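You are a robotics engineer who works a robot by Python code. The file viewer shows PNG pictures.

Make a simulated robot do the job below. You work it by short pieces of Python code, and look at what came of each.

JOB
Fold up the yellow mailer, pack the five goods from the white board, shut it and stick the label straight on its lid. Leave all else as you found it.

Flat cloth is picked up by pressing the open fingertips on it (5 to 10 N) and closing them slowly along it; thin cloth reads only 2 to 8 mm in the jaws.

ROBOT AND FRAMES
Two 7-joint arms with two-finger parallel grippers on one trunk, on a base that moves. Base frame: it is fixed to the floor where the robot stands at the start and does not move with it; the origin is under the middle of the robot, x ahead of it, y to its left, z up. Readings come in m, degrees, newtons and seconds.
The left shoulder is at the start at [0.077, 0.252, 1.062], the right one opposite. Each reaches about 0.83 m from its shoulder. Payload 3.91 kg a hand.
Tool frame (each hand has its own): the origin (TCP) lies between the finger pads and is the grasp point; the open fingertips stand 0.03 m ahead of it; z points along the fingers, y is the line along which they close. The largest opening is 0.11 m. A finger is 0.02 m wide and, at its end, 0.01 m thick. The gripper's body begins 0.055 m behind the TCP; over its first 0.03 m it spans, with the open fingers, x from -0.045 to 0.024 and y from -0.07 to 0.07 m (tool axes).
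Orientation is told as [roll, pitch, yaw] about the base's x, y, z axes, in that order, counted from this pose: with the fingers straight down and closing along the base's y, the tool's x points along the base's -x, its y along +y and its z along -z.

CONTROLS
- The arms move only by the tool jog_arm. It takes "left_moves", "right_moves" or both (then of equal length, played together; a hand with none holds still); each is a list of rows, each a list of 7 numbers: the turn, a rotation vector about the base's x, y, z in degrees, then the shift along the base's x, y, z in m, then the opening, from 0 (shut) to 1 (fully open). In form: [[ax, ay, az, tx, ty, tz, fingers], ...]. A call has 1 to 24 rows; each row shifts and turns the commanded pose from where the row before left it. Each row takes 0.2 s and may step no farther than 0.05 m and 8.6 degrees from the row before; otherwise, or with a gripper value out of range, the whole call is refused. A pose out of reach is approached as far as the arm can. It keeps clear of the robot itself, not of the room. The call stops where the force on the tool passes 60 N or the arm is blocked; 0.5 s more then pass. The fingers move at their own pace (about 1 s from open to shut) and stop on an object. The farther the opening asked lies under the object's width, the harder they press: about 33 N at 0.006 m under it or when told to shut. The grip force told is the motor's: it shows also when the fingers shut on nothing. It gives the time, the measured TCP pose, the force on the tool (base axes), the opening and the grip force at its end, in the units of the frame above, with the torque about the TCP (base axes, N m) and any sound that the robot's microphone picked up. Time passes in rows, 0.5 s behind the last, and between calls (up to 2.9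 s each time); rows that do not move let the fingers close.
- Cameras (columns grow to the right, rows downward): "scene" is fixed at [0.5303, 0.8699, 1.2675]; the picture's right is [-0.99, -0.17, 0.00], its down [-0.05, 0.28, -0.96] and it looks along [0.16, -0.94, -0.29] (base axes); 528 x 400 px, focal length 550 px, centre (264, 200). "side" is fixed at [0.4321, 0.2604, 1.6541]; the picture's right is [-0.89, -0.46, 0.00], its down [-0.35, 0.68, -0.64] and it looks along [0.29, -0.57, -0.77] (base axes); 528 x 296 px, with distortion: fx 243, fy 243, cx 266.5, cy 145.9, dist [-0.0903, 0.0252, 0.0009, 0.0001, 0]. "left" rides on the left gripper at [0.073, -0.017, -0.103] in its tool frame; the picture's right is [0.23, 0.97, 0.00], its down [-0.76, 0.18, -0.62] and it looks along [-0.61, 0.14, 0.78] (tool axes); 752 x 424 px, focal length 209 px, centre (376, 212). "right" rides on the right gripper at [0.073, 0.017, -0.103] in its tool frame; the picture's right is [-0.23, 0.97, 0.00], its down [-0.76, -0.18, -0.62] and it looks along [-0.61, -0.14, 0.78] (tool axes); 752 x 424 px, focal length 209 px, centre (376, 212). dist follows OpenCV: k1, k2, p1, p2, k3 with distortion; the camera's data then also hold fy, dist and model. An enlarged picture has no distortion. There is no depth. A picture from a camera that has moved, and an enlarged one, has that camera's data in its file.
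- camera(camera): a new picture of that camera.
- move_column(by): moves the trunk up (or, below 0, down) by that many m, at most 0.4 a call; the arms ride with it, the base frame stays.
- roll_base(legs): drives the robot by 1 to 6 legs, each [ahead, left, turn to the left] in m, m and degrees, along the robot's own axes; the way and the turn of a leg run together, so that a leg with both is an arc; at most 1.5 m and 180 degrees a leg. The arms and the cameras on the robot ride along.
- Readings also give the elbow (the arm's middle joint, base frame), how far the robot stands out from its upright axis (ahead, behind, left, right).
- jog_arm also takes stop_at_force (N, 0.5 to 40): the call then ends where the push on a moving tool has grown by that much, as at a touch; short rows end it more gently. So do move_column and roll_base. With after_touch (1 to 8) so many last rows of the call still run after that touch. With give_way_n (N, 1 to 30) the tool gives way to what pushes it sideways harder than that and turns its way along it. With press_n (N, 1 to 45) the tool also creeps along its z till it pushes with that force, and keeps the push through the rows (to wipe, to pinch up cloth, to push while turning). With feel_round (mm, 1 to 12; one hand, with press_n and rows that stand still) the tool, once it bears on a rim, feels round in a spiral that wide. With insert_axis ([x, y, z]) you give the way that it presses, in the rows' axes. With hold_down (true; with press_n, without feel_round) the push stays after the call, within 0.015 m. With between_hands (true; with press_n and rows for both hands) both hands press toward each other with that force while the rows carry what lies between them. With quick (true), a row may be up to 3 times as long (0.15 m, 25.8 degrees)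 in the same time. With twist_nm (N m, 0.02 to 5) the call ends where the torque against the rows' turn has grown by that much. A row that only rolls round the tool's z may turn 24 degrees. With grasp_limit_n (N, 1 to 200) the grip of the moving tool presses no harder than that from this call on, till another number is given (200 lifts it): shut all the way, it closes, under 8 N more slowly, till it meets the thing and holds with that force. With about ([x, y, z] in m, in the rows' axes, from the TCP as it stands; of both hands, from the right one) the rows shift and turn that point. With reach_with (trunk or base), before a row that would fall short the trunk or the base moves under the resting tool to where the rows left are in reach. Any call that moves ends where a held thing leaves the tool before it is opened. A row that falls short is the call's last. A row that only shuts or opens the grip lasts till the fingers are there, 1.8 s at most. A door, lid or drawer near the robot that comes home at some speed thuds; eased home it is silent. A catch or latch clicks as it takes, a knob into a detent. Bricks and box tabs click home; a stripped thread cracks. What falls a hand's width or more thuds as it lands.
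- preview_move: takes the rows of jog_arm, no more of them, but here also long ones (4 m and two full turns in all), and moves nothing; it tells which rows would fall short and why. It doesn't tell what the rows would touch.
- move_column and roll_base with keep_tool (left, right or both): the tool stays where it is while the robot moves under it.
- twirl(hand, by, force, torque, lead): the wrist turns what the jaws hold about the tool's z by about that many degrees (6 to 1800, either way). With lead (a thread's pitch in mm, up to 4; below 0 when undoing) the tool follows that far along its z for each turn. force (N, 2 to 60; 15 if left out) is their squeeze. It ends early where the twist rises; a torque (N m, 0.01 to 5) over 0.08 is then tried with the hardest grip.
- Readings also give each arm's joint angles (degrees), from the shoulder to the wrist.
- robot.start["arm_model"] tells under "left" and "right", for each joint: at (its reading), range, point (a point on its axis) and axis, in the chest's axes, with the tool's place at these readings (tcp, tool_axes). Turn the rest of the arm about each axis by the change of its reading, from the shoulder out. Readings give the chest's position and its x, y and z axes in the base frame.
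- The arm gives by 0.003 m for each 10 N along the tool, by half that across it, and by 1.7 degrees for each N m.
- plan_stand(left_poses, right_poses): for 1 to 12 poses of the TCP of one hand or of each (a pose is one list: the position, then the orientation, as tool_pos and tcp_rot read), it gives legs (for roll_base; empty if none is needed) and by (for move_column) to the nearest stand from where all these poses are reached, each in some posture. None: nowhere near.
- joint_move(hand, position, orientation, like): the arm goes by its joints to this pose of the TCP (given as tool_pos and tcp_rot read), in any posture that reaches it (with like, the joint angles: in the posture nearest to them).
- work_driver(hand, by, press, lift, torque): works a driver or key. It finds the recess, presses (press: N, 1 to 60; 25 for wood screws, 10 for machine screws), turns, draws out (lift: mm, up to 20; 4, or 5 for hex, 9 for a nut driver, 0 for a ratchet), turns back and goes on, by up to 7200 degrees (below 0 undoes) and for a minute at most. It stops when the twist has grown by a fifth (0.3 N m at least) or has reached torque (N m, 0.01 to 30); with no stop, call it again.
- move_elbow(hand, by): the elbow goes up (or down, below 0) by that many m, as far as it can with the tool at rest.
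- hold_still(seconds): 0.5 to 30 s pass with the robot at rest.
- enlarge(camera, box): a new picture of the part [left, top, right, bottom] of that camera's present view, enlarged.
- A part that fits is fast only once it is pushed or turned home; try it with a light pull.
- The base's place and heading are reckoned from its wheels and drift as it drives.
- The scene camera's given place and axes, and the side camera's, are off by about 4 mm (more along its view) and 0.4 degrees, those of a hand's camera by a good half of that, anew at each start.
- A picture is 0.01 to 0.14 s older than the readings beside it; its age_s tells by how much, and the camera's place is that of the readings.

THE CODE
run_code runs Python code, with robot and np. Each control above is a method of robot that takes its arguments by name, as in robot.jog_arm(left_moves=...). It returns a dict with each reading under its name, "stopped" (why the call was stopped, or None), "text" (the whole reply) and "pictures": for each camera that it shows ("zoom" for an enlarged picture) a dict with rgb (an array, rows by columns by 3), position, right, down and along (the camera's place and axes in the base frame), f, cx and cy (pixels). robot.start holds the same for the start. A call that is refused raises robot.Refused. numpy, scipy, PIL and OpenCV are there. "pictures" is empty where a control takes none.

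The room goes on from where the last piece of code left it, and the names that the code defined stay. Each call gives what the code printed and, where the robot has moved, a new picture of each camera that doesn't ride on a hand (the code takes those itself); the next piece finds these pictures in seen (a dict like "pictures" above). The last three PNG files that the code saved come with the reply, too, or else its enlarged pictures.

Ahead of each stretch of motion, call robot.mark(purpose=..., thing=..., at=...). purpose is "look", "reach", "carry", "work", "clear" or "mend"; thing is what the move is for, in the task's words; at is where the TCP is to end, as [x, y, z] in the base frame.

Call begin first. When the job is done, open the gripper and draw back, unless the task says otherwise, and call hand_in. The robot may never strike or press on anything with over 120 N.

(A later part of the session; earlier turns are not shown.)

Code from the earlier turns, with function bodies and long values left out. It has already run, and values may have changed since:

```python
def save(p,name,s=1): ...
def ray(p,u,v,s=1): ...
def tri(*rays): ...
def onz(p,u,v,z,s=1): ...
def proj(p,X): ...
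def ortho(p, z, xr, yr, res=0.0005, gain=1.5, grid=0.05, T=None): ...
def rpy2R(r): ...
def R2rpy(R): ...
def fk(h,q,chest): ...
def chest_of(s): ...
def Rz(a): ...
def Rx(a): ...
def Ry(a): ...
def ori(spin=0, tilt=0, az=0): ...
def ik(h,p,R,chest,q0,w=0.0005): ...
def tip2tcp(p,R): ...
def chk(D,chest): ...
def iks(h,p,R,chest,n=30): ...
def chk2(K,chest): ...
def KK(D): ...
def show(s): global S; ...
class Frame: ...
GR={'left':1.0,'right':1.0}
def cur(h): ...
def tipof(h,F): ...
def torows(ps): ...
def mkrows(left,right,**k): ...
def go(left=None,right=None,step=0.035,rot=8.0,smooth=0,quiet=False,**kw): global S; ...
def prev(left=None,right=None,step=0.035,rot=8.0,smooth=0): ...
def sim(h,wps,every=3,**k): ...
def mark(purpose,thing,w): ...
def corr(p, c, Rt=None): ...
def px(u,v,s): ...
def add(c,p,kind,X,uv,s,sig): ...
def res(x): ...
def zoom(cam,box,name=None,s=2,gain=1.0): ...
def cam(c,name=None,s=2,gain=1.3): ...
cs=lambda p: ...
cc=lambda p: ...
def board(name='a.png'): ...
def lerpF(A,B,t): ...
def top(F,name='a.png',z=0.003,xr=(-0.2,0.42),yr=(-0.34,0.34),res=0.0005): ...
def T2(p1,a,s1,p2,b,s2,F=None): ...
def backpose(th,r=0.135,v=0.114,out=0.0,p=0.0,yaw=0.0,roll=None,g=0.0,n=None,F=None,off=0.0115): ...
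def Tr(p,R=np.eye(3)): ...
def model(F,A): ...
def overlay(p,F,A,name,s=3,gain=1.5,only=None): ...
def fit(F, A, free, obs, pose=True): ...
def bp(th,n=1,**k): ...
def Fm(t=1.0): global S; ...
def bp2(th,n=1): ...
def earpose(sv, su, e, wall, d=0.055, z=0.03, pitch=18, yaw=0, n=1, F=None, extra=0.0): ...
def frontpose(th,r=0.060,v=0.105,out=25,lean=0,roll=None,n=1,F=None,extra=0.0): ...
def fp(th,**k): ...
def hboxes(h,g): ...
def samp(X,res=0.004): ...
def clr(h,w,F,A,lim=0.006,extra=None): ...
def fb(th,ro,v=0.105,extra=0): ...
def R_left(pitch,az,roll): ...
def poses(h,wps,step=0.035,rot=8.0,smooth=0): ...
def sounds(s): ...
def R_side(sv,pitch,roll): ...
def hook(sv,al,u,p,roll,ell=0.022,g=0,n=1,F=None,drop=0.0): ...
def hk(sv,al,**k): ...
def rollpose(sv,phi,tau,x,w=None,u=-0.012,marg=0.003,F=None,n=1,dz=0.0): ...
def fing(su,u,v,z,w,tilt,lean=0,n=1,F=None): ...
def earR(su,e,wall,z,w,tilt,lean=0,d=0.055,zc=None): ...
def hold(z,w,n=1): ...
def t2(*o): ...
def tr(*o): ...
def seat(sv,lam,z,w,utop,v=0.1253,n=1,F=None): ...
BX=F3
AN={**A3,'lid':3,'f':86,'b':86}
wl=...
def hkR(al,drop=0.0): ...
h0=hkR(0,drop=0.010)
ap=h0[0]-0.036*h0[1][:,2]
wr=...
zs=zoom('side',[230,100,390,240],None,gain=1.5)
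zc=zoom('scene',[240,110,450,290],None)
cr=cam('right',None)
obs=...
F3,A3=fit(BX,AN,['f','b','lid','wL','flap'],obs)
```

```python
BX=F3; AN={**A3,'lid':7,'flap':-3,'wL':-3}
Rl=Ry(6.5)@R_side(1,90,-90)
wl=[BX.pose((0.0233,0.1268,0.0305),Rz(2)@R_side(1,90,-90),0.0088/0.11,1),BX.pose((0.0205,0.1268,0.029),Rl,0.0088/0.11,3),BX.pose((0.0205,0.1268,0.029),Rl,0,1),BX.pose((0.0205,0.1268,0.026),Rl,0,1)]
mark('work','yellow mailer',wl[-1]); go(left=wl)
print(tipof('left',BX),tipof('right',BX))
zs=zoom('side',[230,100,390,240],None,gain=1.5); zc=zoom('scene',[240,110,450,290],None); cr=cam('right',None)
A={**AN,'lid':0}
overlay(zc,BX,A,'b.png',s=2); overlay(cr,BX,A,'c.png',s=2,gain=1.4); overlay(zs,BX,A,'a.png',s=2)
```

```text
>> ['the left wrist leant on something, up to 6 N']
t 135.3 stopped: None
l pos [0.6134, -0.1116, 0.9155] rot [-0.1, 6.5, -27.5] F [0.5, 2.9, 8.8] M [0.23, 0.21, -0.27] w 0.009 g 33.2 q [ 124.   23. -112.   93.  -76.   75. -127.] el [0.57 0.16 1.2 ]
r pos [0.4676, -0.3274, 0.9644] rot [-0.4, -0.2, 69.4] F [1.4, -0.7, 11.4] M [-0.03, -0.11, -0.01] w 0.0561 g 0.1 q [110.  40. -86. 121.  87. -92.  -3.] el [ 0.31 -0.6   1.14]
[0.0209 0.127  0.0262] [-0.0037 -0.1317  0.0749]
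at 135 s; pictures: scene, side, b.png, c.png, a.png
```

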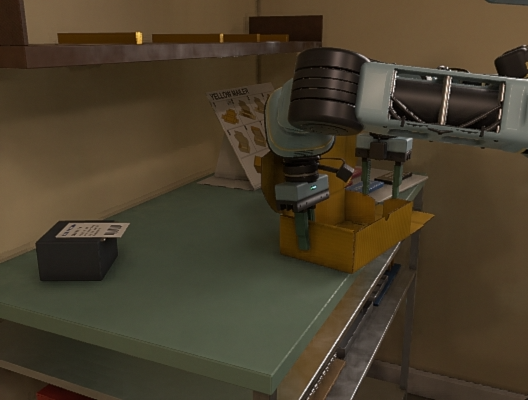

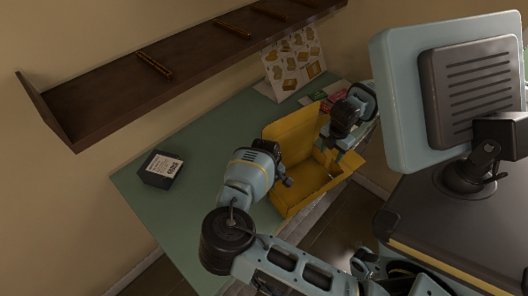

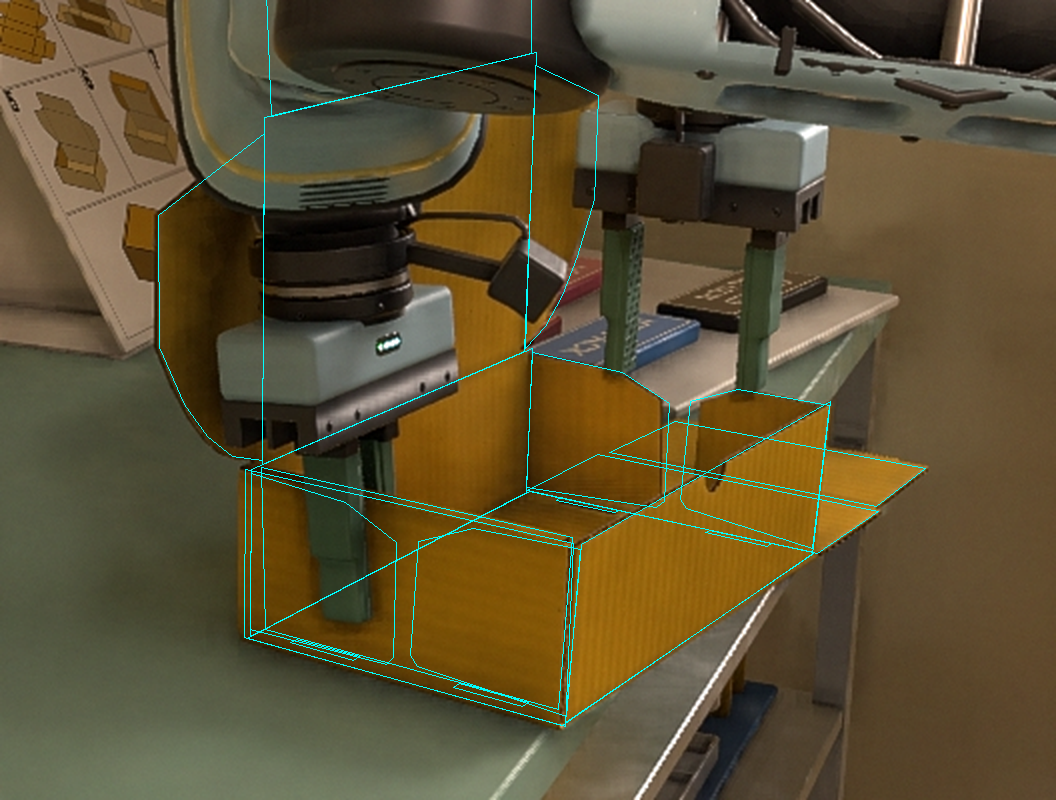

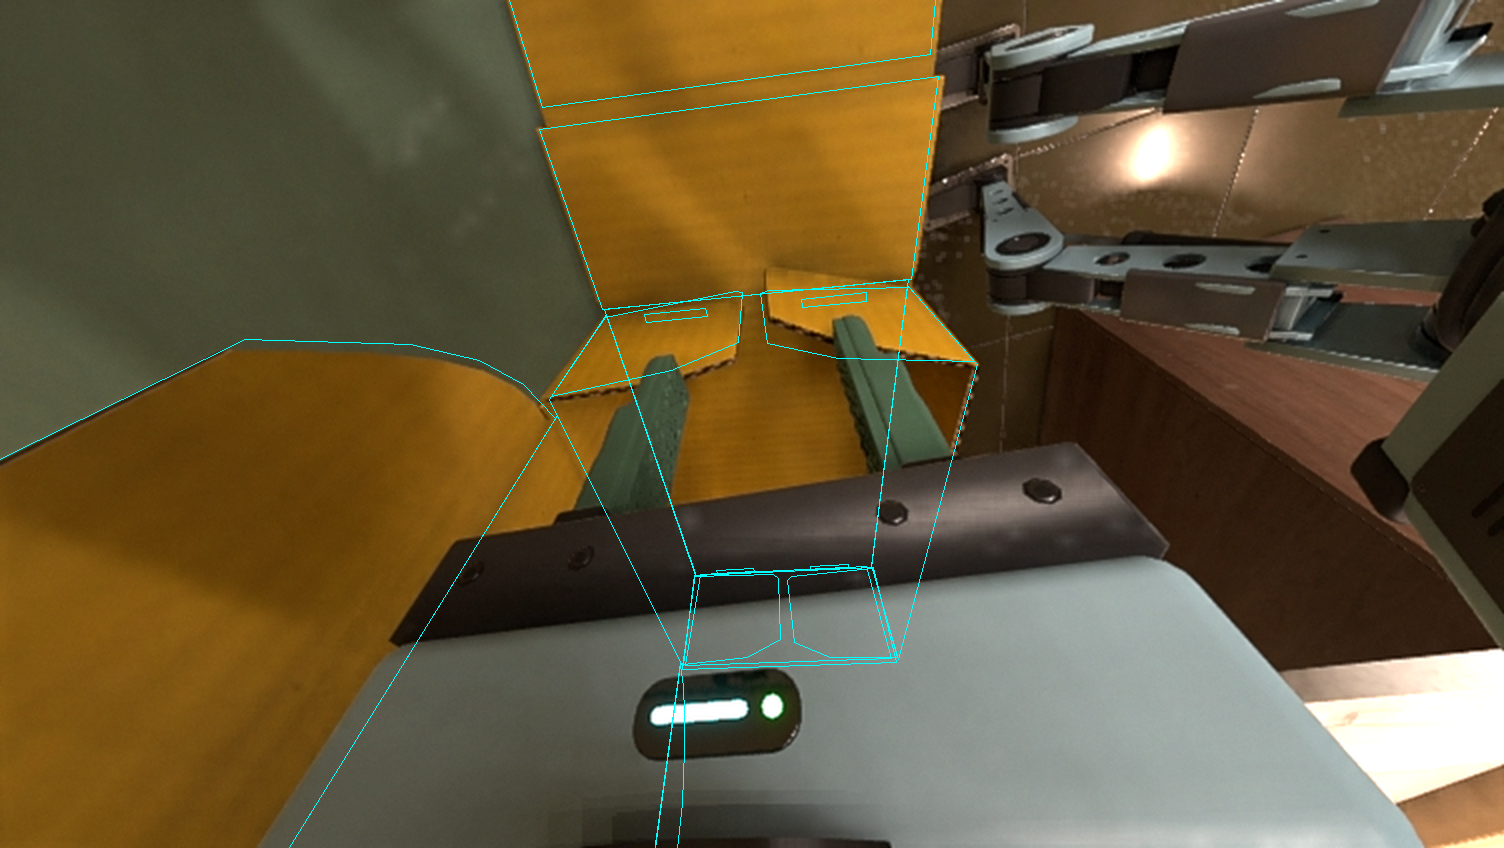

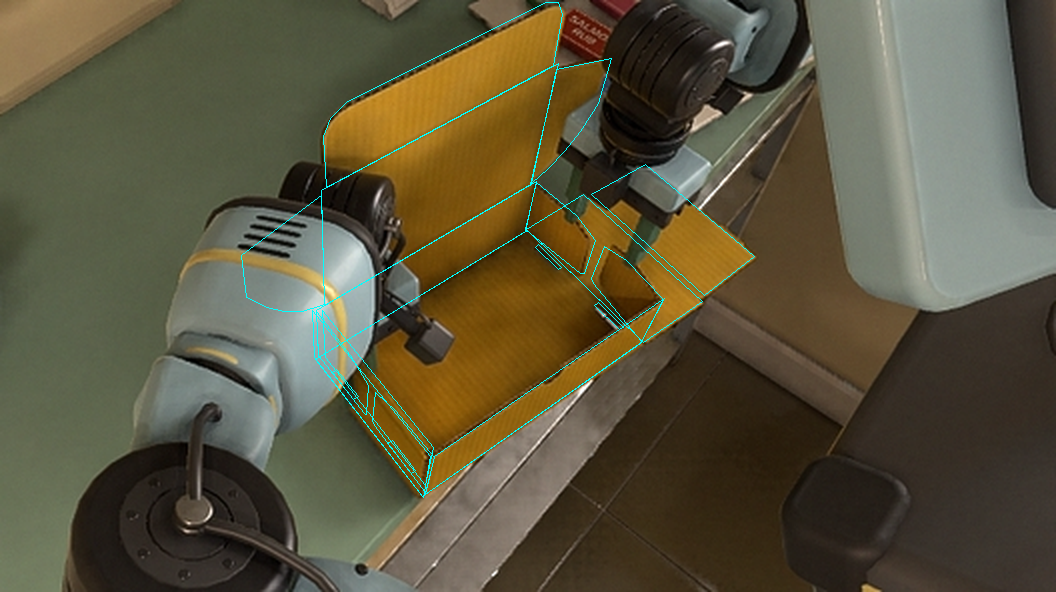

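```python
AN={**AN,'lid':1,'b':88,'efR':80,'ebR':84}
h0=hkR(0,drop=0.010); ap=h0[0]-0.036*h0[1][:,2]
wr=[BX.pose((-0.004,-0.133,0.095),ori(93,0,0),GR['right'],1),BX.pose((-0.03,-0.19,0.10),ori(62,14,90),0.25,None),BX.pose((-0.045,-0.275,0.065),ori(30,30,90),0.0,None),(ap,h0[1],0,None),(h0[0],h0[1],0,2)]
print([c for c in [clr('right',w,BX,AN,0.006) for w in poses('right',wr,smooth=1)] if c])
wk=[hkR(a) for a in [4,10,16,22,28,34,40,46,52,58]]
prev(right=wr+wk[1::3])
COMP={'right':True}
mark('reach','yellow mailer',wr[-1]); go(right=wr,smooth=1); COMP={}
print(tipof('right',BX))
cr=cam('right',None); zc=zoom('scene',[330,130,470,290],None); overlay(cr,BX,AN,'c.png',s=2,gain=1.4); overlay(zc,BX,AN,'b.png',s=2)
```

```text
['tip+/efR -3, tip-/ebR -2', 'root+/iR 1']
rows 23 every row is in reach
t 139.4 stopped: None
l pos [0.6128, -0.1122, 0.9166] rot [-0.1, 5.9, -27.3] F [0.2, -0.2, 7.8] M [-0.1, -0.37, -0.01] w 0.009 g 33.4 q [ 124.   23. -113.   94.  -76.   74. -126.] el [0.57 0.16 1.2 ]
r pos [0.35, -0.4627, 0.8512] rot [44.9, -0.1, -27.8] F [0.1, 0.1, 0.0] M [-0.04, -0.02, 0.0] w 0.0003 g 23.1 q [ 81.  90. -92. 125. 118. -33.  16.] el [ 0.04 -0.67  1.15]
[-0.0447 -0.2852 -0.0296]
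at 139 s; pictures: scene, side, c.png, b.png
```

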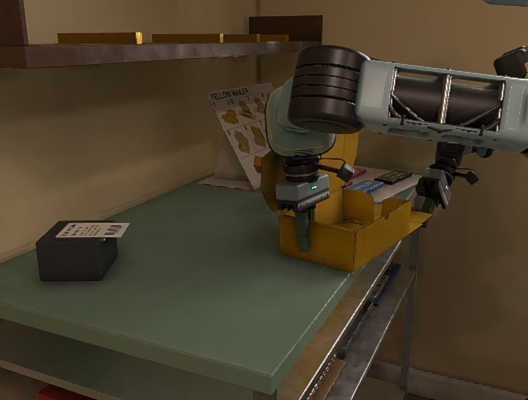

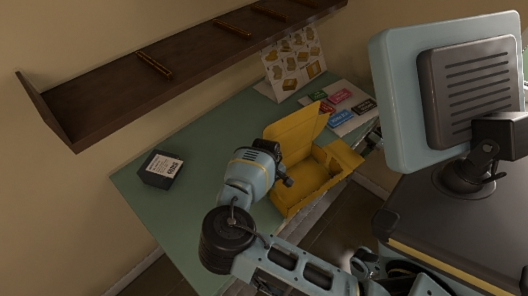

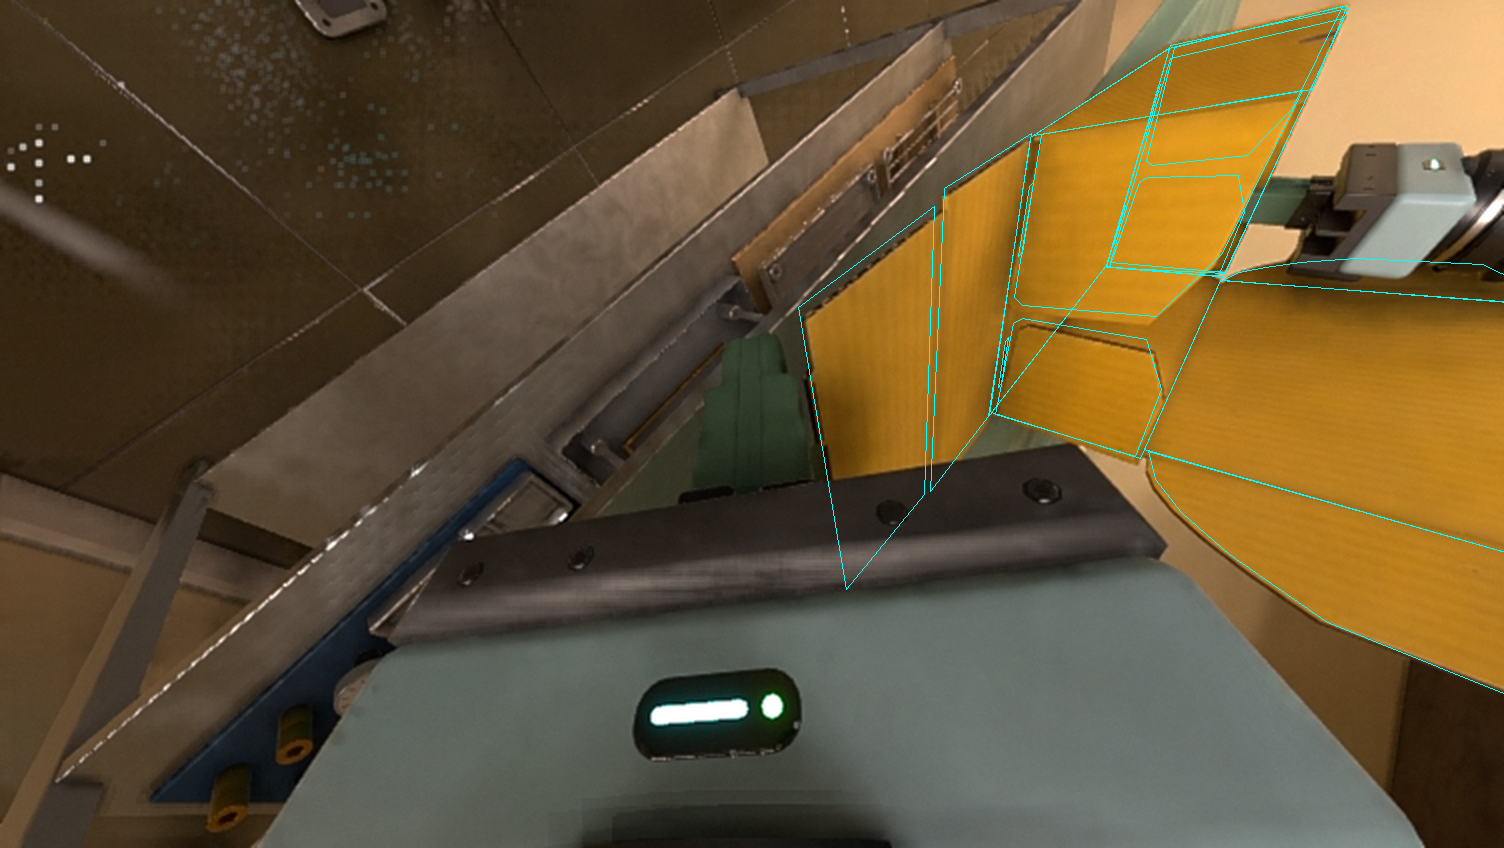

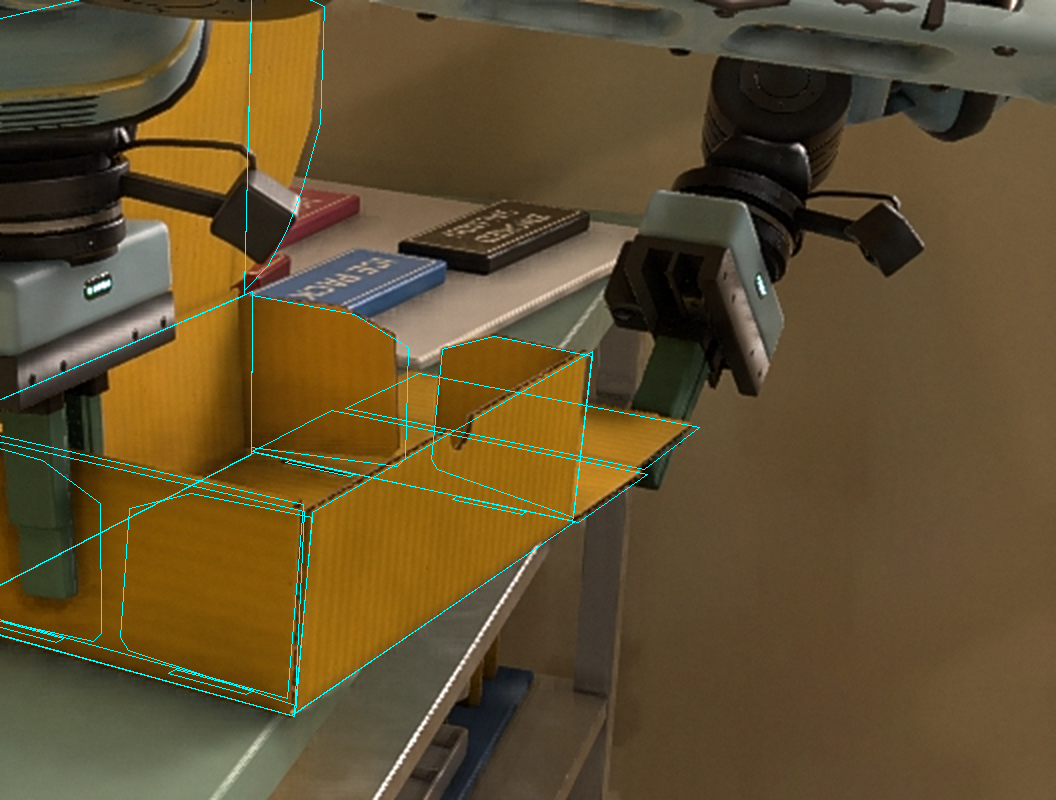

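```python
mark('work','yellow mailer',wk[-1]); go(right=wk)
print(tipof('right',BX))
A={**AN,'oR':52,'iR':13,'efR':82}
cr=cam('right',None); zc=zoom('scene',[300,110,460,270],None); zs=zoom('side',[270,110,390,220],None)
overlay(cr,BX,A,'c.png',s=2,gain=1.4); overlay(zc,BX,A,'b.png',s=2); overlay(zs,BX,A,'a.png',s=2)
```

```text
t 141.7 stopped: None
l pos [0.613, -0.1122, 0.9166] rot [-0.6, 6.0, -26.6] F [0.2, -0.8, 8.5] M [-0.25, -0.17, 0.14] w 0.009 g 33.0 q [ 124.   23. -113.   94.  -76.   74. -126.] el [0.56 0.17 1.2 ]
r pos [0.4039, -0.3997, 1.001] rot [30.6, 0.0, -27.7] F [-0.8, -1.2, -0.9] M [-0.01, 0.06, 0.05] w 0.0003 g 22.8 q [102.  77. -76. 136. 100. -65.  69.] el [ 0.12 -0.68  1.15]
[-0.0265 -0.2103  0.1157]
at 142 s; pictures: scene, side, c.png, b.png, a.png
```

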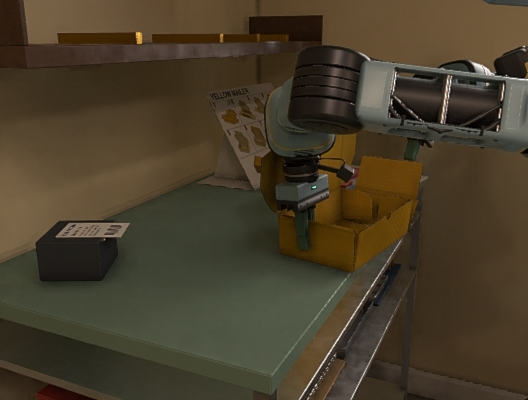

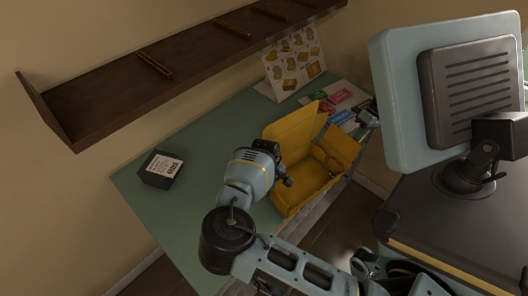

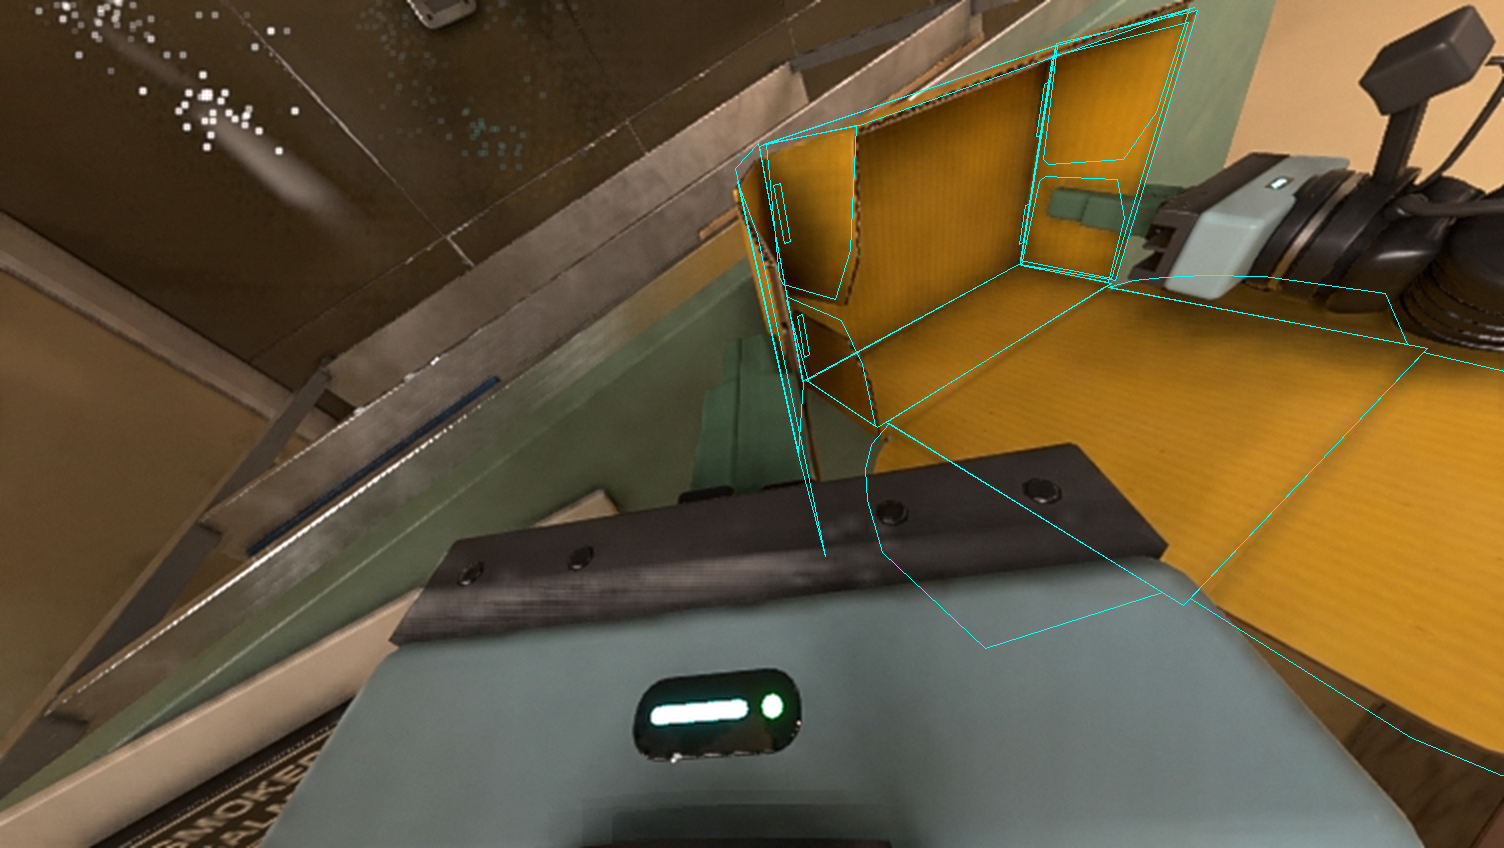

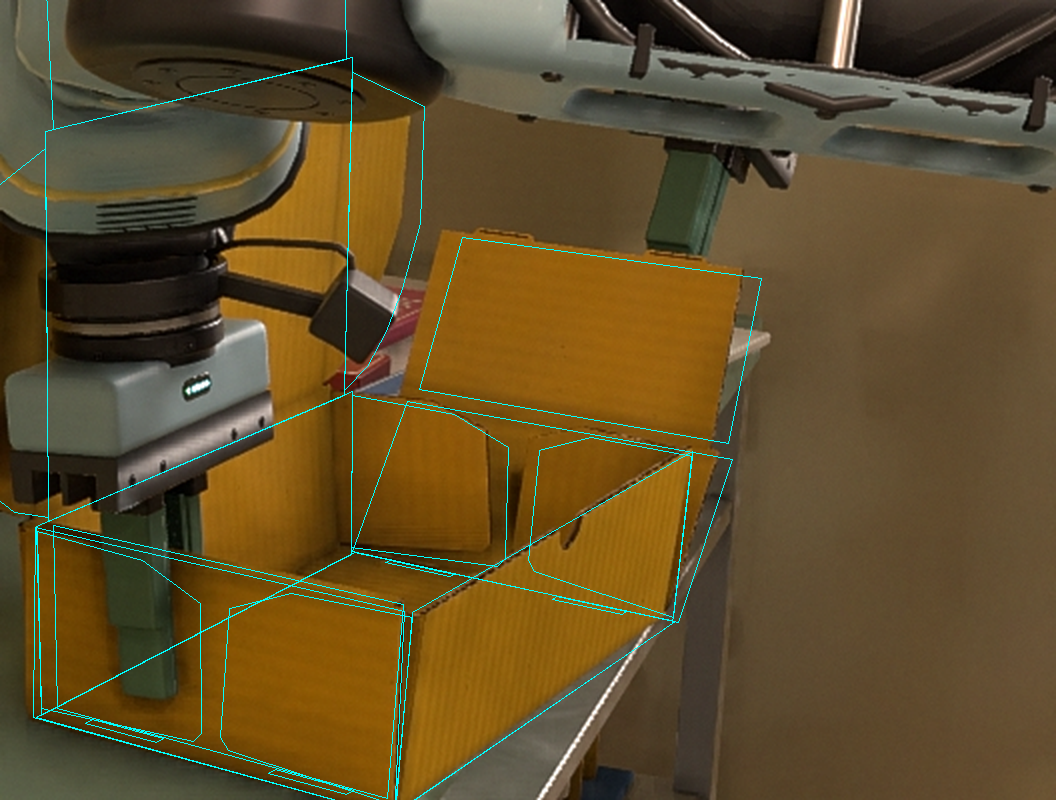

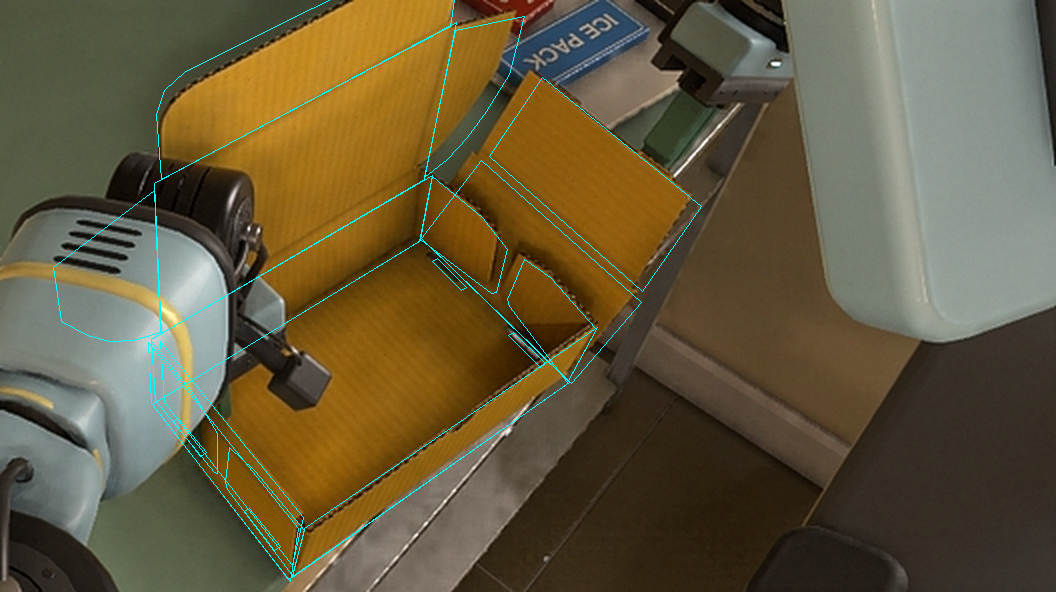

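```python
obs=[(zc,2,'iR',1,(441,232)),(zc,2,'iR',2,(743,269)),(zc,2,'oR',2,(717,452)),(zc,2,'f',2,(690,450)),(zc,2,'f',1,(413,612)),(zc,2,'b',2,(333,388)),(zc,2,'oL',0,(24,715)),(zc,2,'oL',1,(22,524)),(zc,2,'wR',4,(403,215)),(zc,2,'wR',5,(409,112)),
(zs,2,'iR',1,(531,70)),(zs,2,'iR',2,(693,198)),(zs,2,'oR',2,(633,293)),(zs,2,'oR',1,(473,153)),(zs,2,'f',2,(594,324)),(zs,2,'f',1,(302,528)),(zs,2,'oL',3,(291,578)),(zs,2,'wR',5,(516,11)),(zs,2,'b',3,(416,238)),(zs,2,'lid',2,(447,32)),
(cr,2,'f',2,(862,130)),(cr,2,'iR',2,(735,190)),(cr,2,'b',2,(880,430))]
F3,A3=fit(BX,A,['f','b','lid','oR','iR'],obs)
overlay(cr,F3,A3,'c.png',s=2,gain=1.4); overlay(zs,F3,A3,'a.png',s=2)
for al in (62,68,74,80,86):
    P=model(F3,{**A3,'oR':al,'iR':15}); X=samp(P['iR']); Y=samp(P['wR']); print(al, np.min(np.linalg.norm(X[:,None]-Y[None],axis=2)), F3.l(P['iR'][1]))
print([F3.l(x) for x in P['wR']]); print(tipof('right',F3),tipof('left',F3))
```

```text
res mm [ 4.7  1.   3.2  2.5  1.1  0.9 -1.2  0.7 -0.3  0.4  1.   1.   1.3  1.   2.5  1.7  1.2  3.7  1.3 -2.7  2.7  2.8  1.1  2.6  0.   4.4 -0.9  3.4  0.   1.1  1.1
  0.8 -2.2  1.1  0.8  1.9 -1.3  1.2  2.  -7.2 -0.7  0.8  9.9 17.9  0.3  3.7]
pose [ 0.5733 -0.0619  0.    ] -11.81 {'f': 86.3, 'b': 85.1, 'lid': 5.4, 'oR': 55.5, 'iR': 7.1}
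62 0.011005969948783716 [ 0.0732 -0.184   0.1507]
68 0.010014783726659456 [ 0.0732 -0.1681  0.1558]
74 0.009590401643178939 [ 0.0732 -0.1518  0.1592]
80 0.009357634450973328 [ 0.0732 -0.1352  0.1608]
86 0.00918706454886991 [ 0.0732 -0.1185  0.1607]
[array([ 0.0852, -0.117 ,  0.0812]), array([ 0.0851, -0.138 ,  0.0882]), array([ 0.085 , -0.155 ,  0.1012]), array([ 0.0848, -0.17  ,  0.1192]), array([ 0.0846, -0.186 ,  0.1472]), array([ 0.0841, -0.186 ,  0.2022]), array([ 0.0839, -0.117 ,  0.2262])]
[-0.0314 -0.2113  0.1157] [0.0192 0.1245 0.0273]
at 142 s; pictures: c.png, a.png
```

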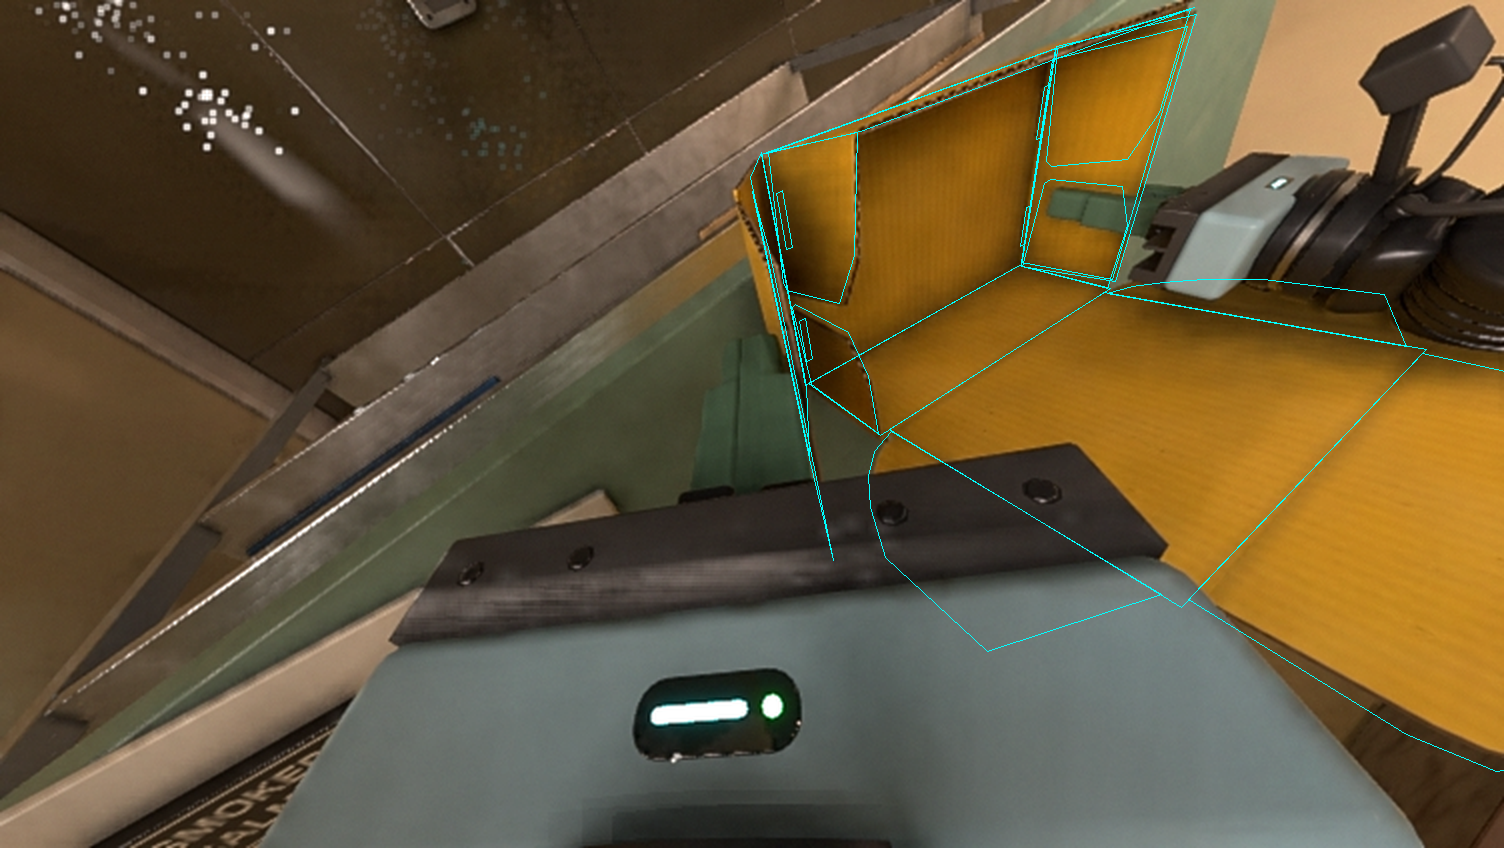

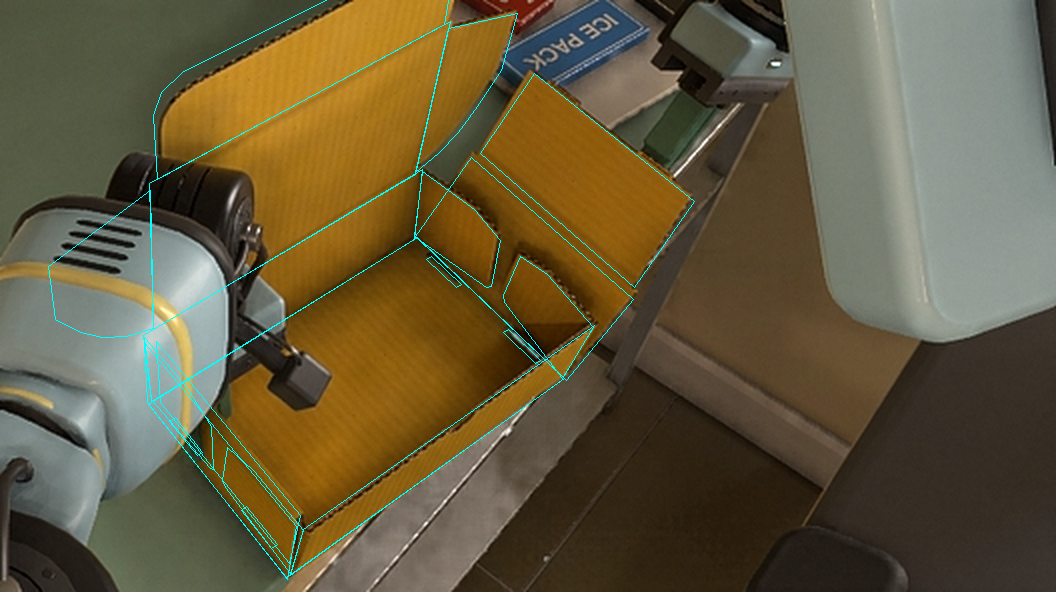

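```python
F3,A3=fit(BX,A,['f','b','lid','oR','iR'],[o for o in obs if not (o[0] is cr and o[2]=='iR')])
BX=F3; AN=A3
def shift(w,d,F=None): return (w[0]+(F or BX).M@np.array(d),)+tuple(w[1:])
RR=[(22,17,.055,0.0,0),(32,16,.056,0.012,0.001),(43,14,.056,0.028,0.003),(54,12,.055,0.044,0.005),(65,10,.055,0.056,0.006),(77,9,.055,0.063,0.006)]
w2=[hook(-1,a,u,np.interp(a,[45,88],[54,72]),-90,ell=e) for a,u,e in [(64,-0.028,0.021),(70,-0.025,0.022),(76,-0.022,0.023),(82,-0.02,0.023),(89,-0.018,0.023)]]+[shift(rollpose(-1,*r[:4],u=-0.017),(0,-r[4],0)) for r in RR]
for w in w2: print(BX.l(w[0]+0.03*w[1][:,2]),round(w[2]*0.11,3),clr('right',w,BX,{**AN,'oR':0,'iR':0},0.008))
prev(right=w2)
mark('work','yellow mailer',w2[-1]); go(right=w2)
print(tipof('right',BX))
A={**AN,'oR':89,'iR':77,'efR':90,'ebR':90}
cr=cam('right',None); zc=zoom('scene',[300,110,460,270],None); zs=zoom('side',[270,110,390,220],None)
overlay(cr,BX,A,'c.png',s=2,gain=1.4); overlay(zc,BX,A,'b.png',s=2); overlay(zs,BX,A,'a.png',s=2)
```

```text
res mm [ 1.5  0.6  0.2  1.9 -0.6  1.  -1.4  0.6  0.8  0.5  1.2  0.9  0.4  0.8  1.6  1.5  1.1  3.5  1.3 -2.9 -0.3  1.5 -1.7  0.9 -0.7  2.2 -1.8  1.9  0.1  0.4  2.2
  1.1 -2.2 -0.1  0.7  1.8 -2.9 -0.3  2.2 -7.1 -1.5  1.8  0.5  3.6]
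pose [ 0.5748 -0.0626  0.    ] -11.52 {'f': 85.0, 'b': 87.0, 'lid': 3.6, 'oR': 54.1, 'iR': 11.0}
[-0.028  -0.1992  0.1217] 0.0 
[-0.025  -0.1857  0.127 ] 0.0 
[-0.022  -0.1718  0.1308] 0.0 
[-0.02   -0.1578  0.1341] 0.0 
[-0.018  -0.1412  0.1361] 0.0 
[-0.017  -0.1169  0.1353] 0.0 
[-0.017  -0.1139  0.1304] 0.012 
[-0.017  -0.1145  0.1225] 0.028 
[-0.017  -0.1174  0.113 ] 0.044 
[-0.017  -0.1184  0.1038] 0.056 
[-0.017  -0.1174  0.0927] 0.063 
rows 11 every row is in reach
t 144.4 stopped: None
l pos [0.6129, -0.1121, 0.9166] rot [-0.3, 6.0, -27.0] F [-2.5, 1.1, 8.1] M [-0.26, -0.61, 0.0] w 0.009 g 32.9 q [ 125.   23. -113.   94.  -76.   74. -126.] el [0.56 0.16 1.2 ]
r pos [0.4668, -0.3151, 0.9822] rot [9.4, -0.2, -27.1] F [2.4, -0.3, 2.6] M [0.1, -0.09, -0.11] w 0.0632 g 0.2 q [113.  44. -86. 125.  90. -84.  93.] el [ 0.3  -0.61  1.15]
[-0.0166 -0.1172  0.0931]
at 144 s; pictures: scene, side, c.png, b.png, a.png
```

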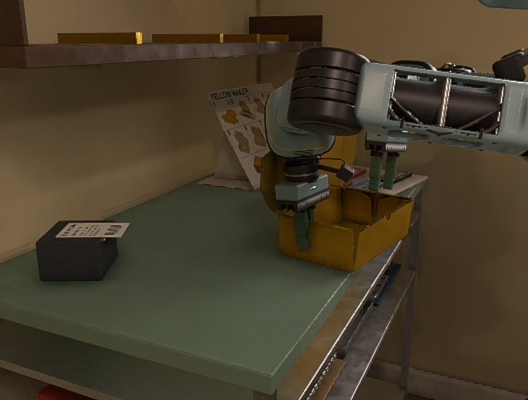

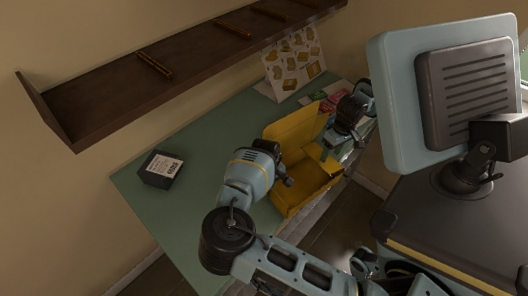

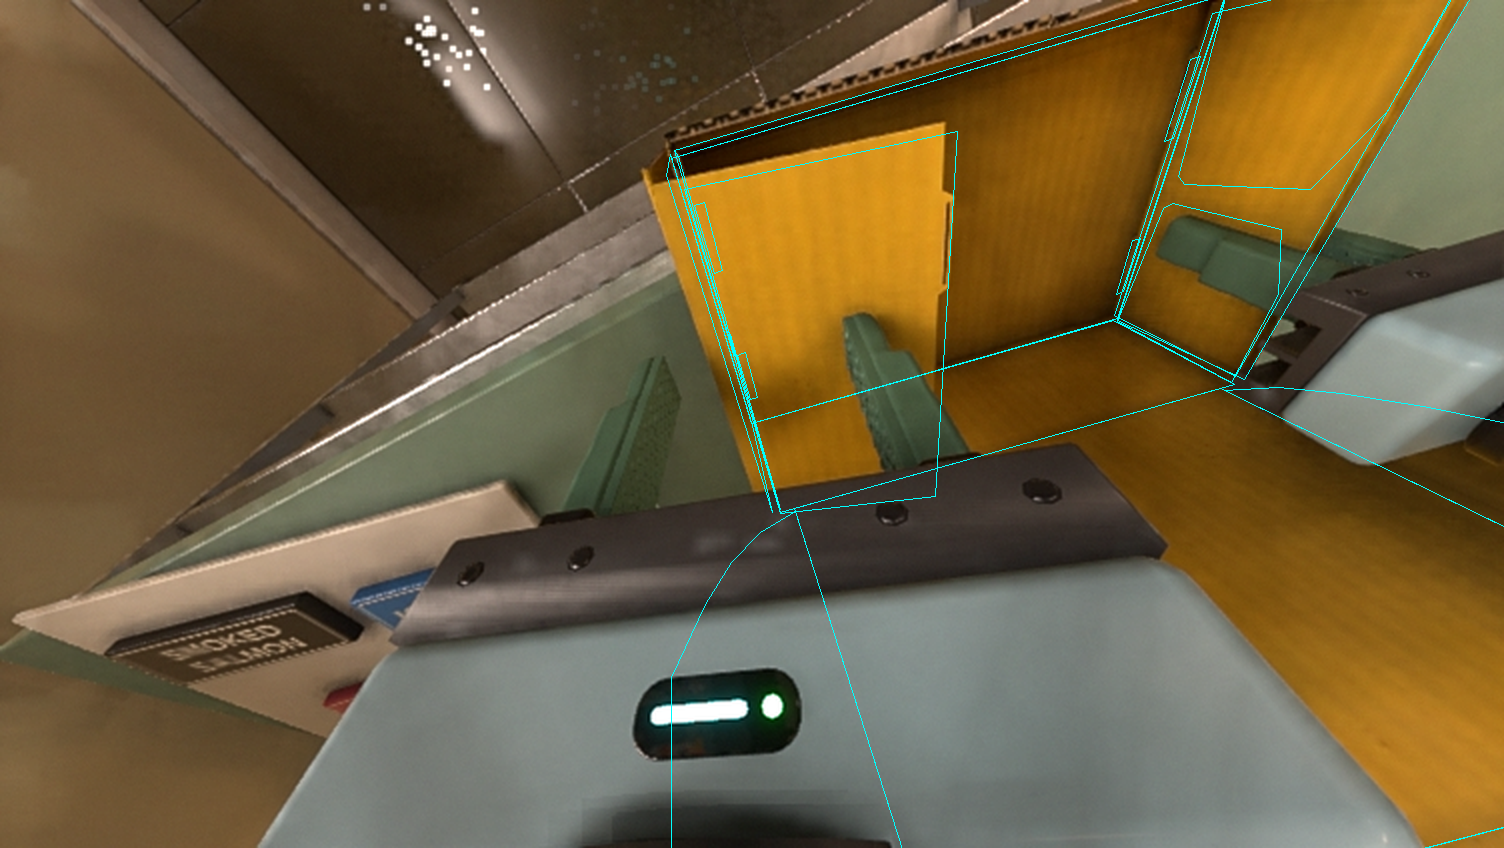

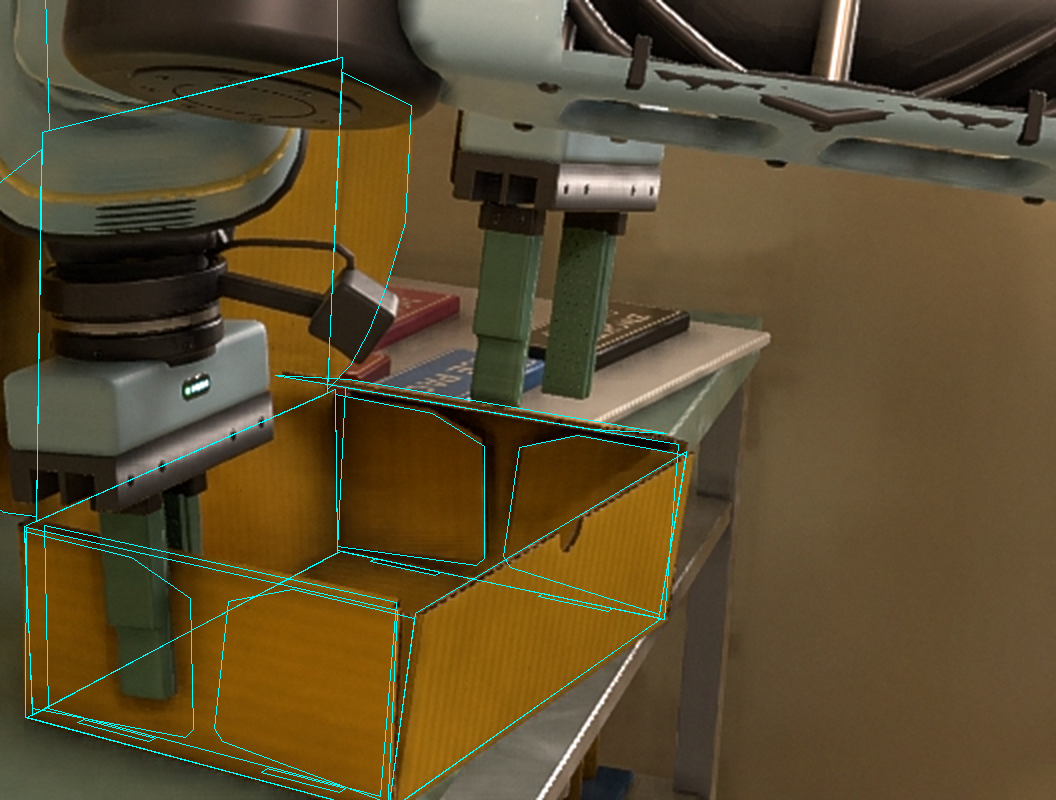

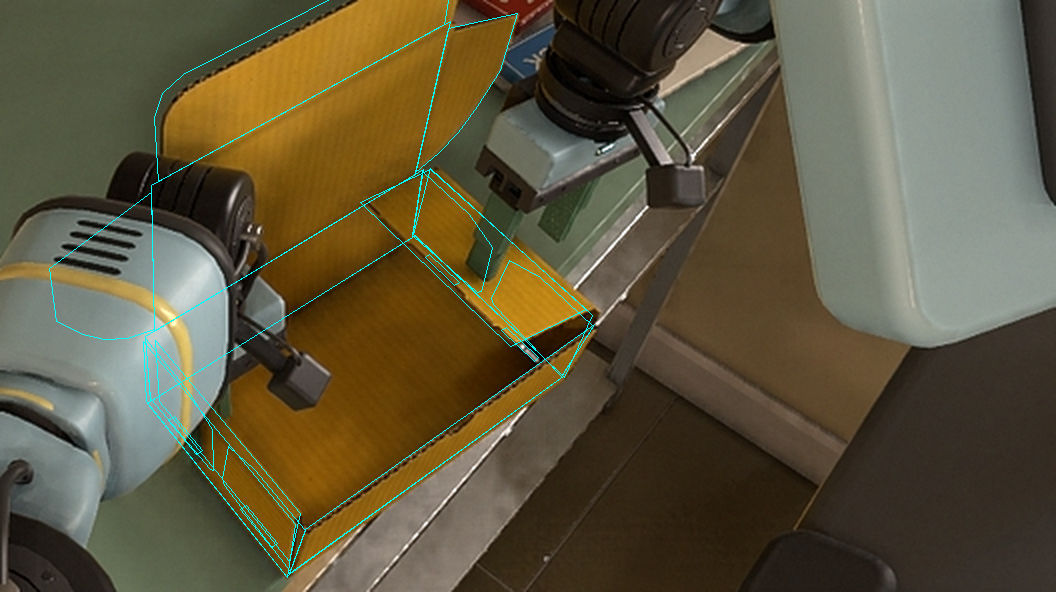

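```python
obs=[(cr,2,'f',2,(668,135)),(cr,2,'iR',2,(944,123)),(cr,2,'oR',2,(645,172)),(cr,2,'b',0,(1117,322)),(zc,2,'iR',1,(276,375)),(zc,2,'f',2,(692,452)),(zc,2,'f',1,(413,612)),(zc,2,'f',3,(664,622)),(zc,2,'oL',0,(24,715)),(zc,2,'oL',1,(22,524)),
(zs,2,'iR',1,(364,203)),(zs,2,'iR',2,(530,338)),(zs,2,'oR',2,(598,314)),(zs,2,'oR',1,(437,168)),(zs,2,'f',2,(596,326)),(zs,2,'f',1,(302,528)),(zs,2,'oL',3,(291,578))]
F3,A3=fit(BX,A,['f','oR','iR'],obs)
p,R=cur('right'); K=F3.l(p+0.03*R[:,2]); y=F3.M.T@R[:,1]; y=y*np.sign(y[1]); Kp=K+y*0.0316
P=model(F3,A3); r0=F3.l(P['iR'][0]); print('pad corner',Kp,'root',r0,'x',np.linalg.norm((Kp-r0)[1:]))
overlay(cr,F3,A3,'c.png',s=2,gain=1.4)
```

```text
res mm [ 2.2  2.3 -1.   2.2  1.6  0.1 -3.3 -2.4  4.3 -1.9 -0.5  0.2  1.   0.8 -0.7 -0.   1.   0.9  2.2  1.6  2.9 -2.9 -7.8  3.6  1.3  0.2  0.3 -0.3 -0.2  0.9  2.
  2.  -2.4  0.8]
pose [ 0.5736 -0.0621  0.    ] -11.85 {'f': 84.9, 'oR': 85.2, 'iR': 79.9}
pad corner [-0.0148 -0.0864  0.0983] root [ 0.076  -0.1305  0.0853] x 0.045976491172142774
at 144 s; pictures: c.png
```

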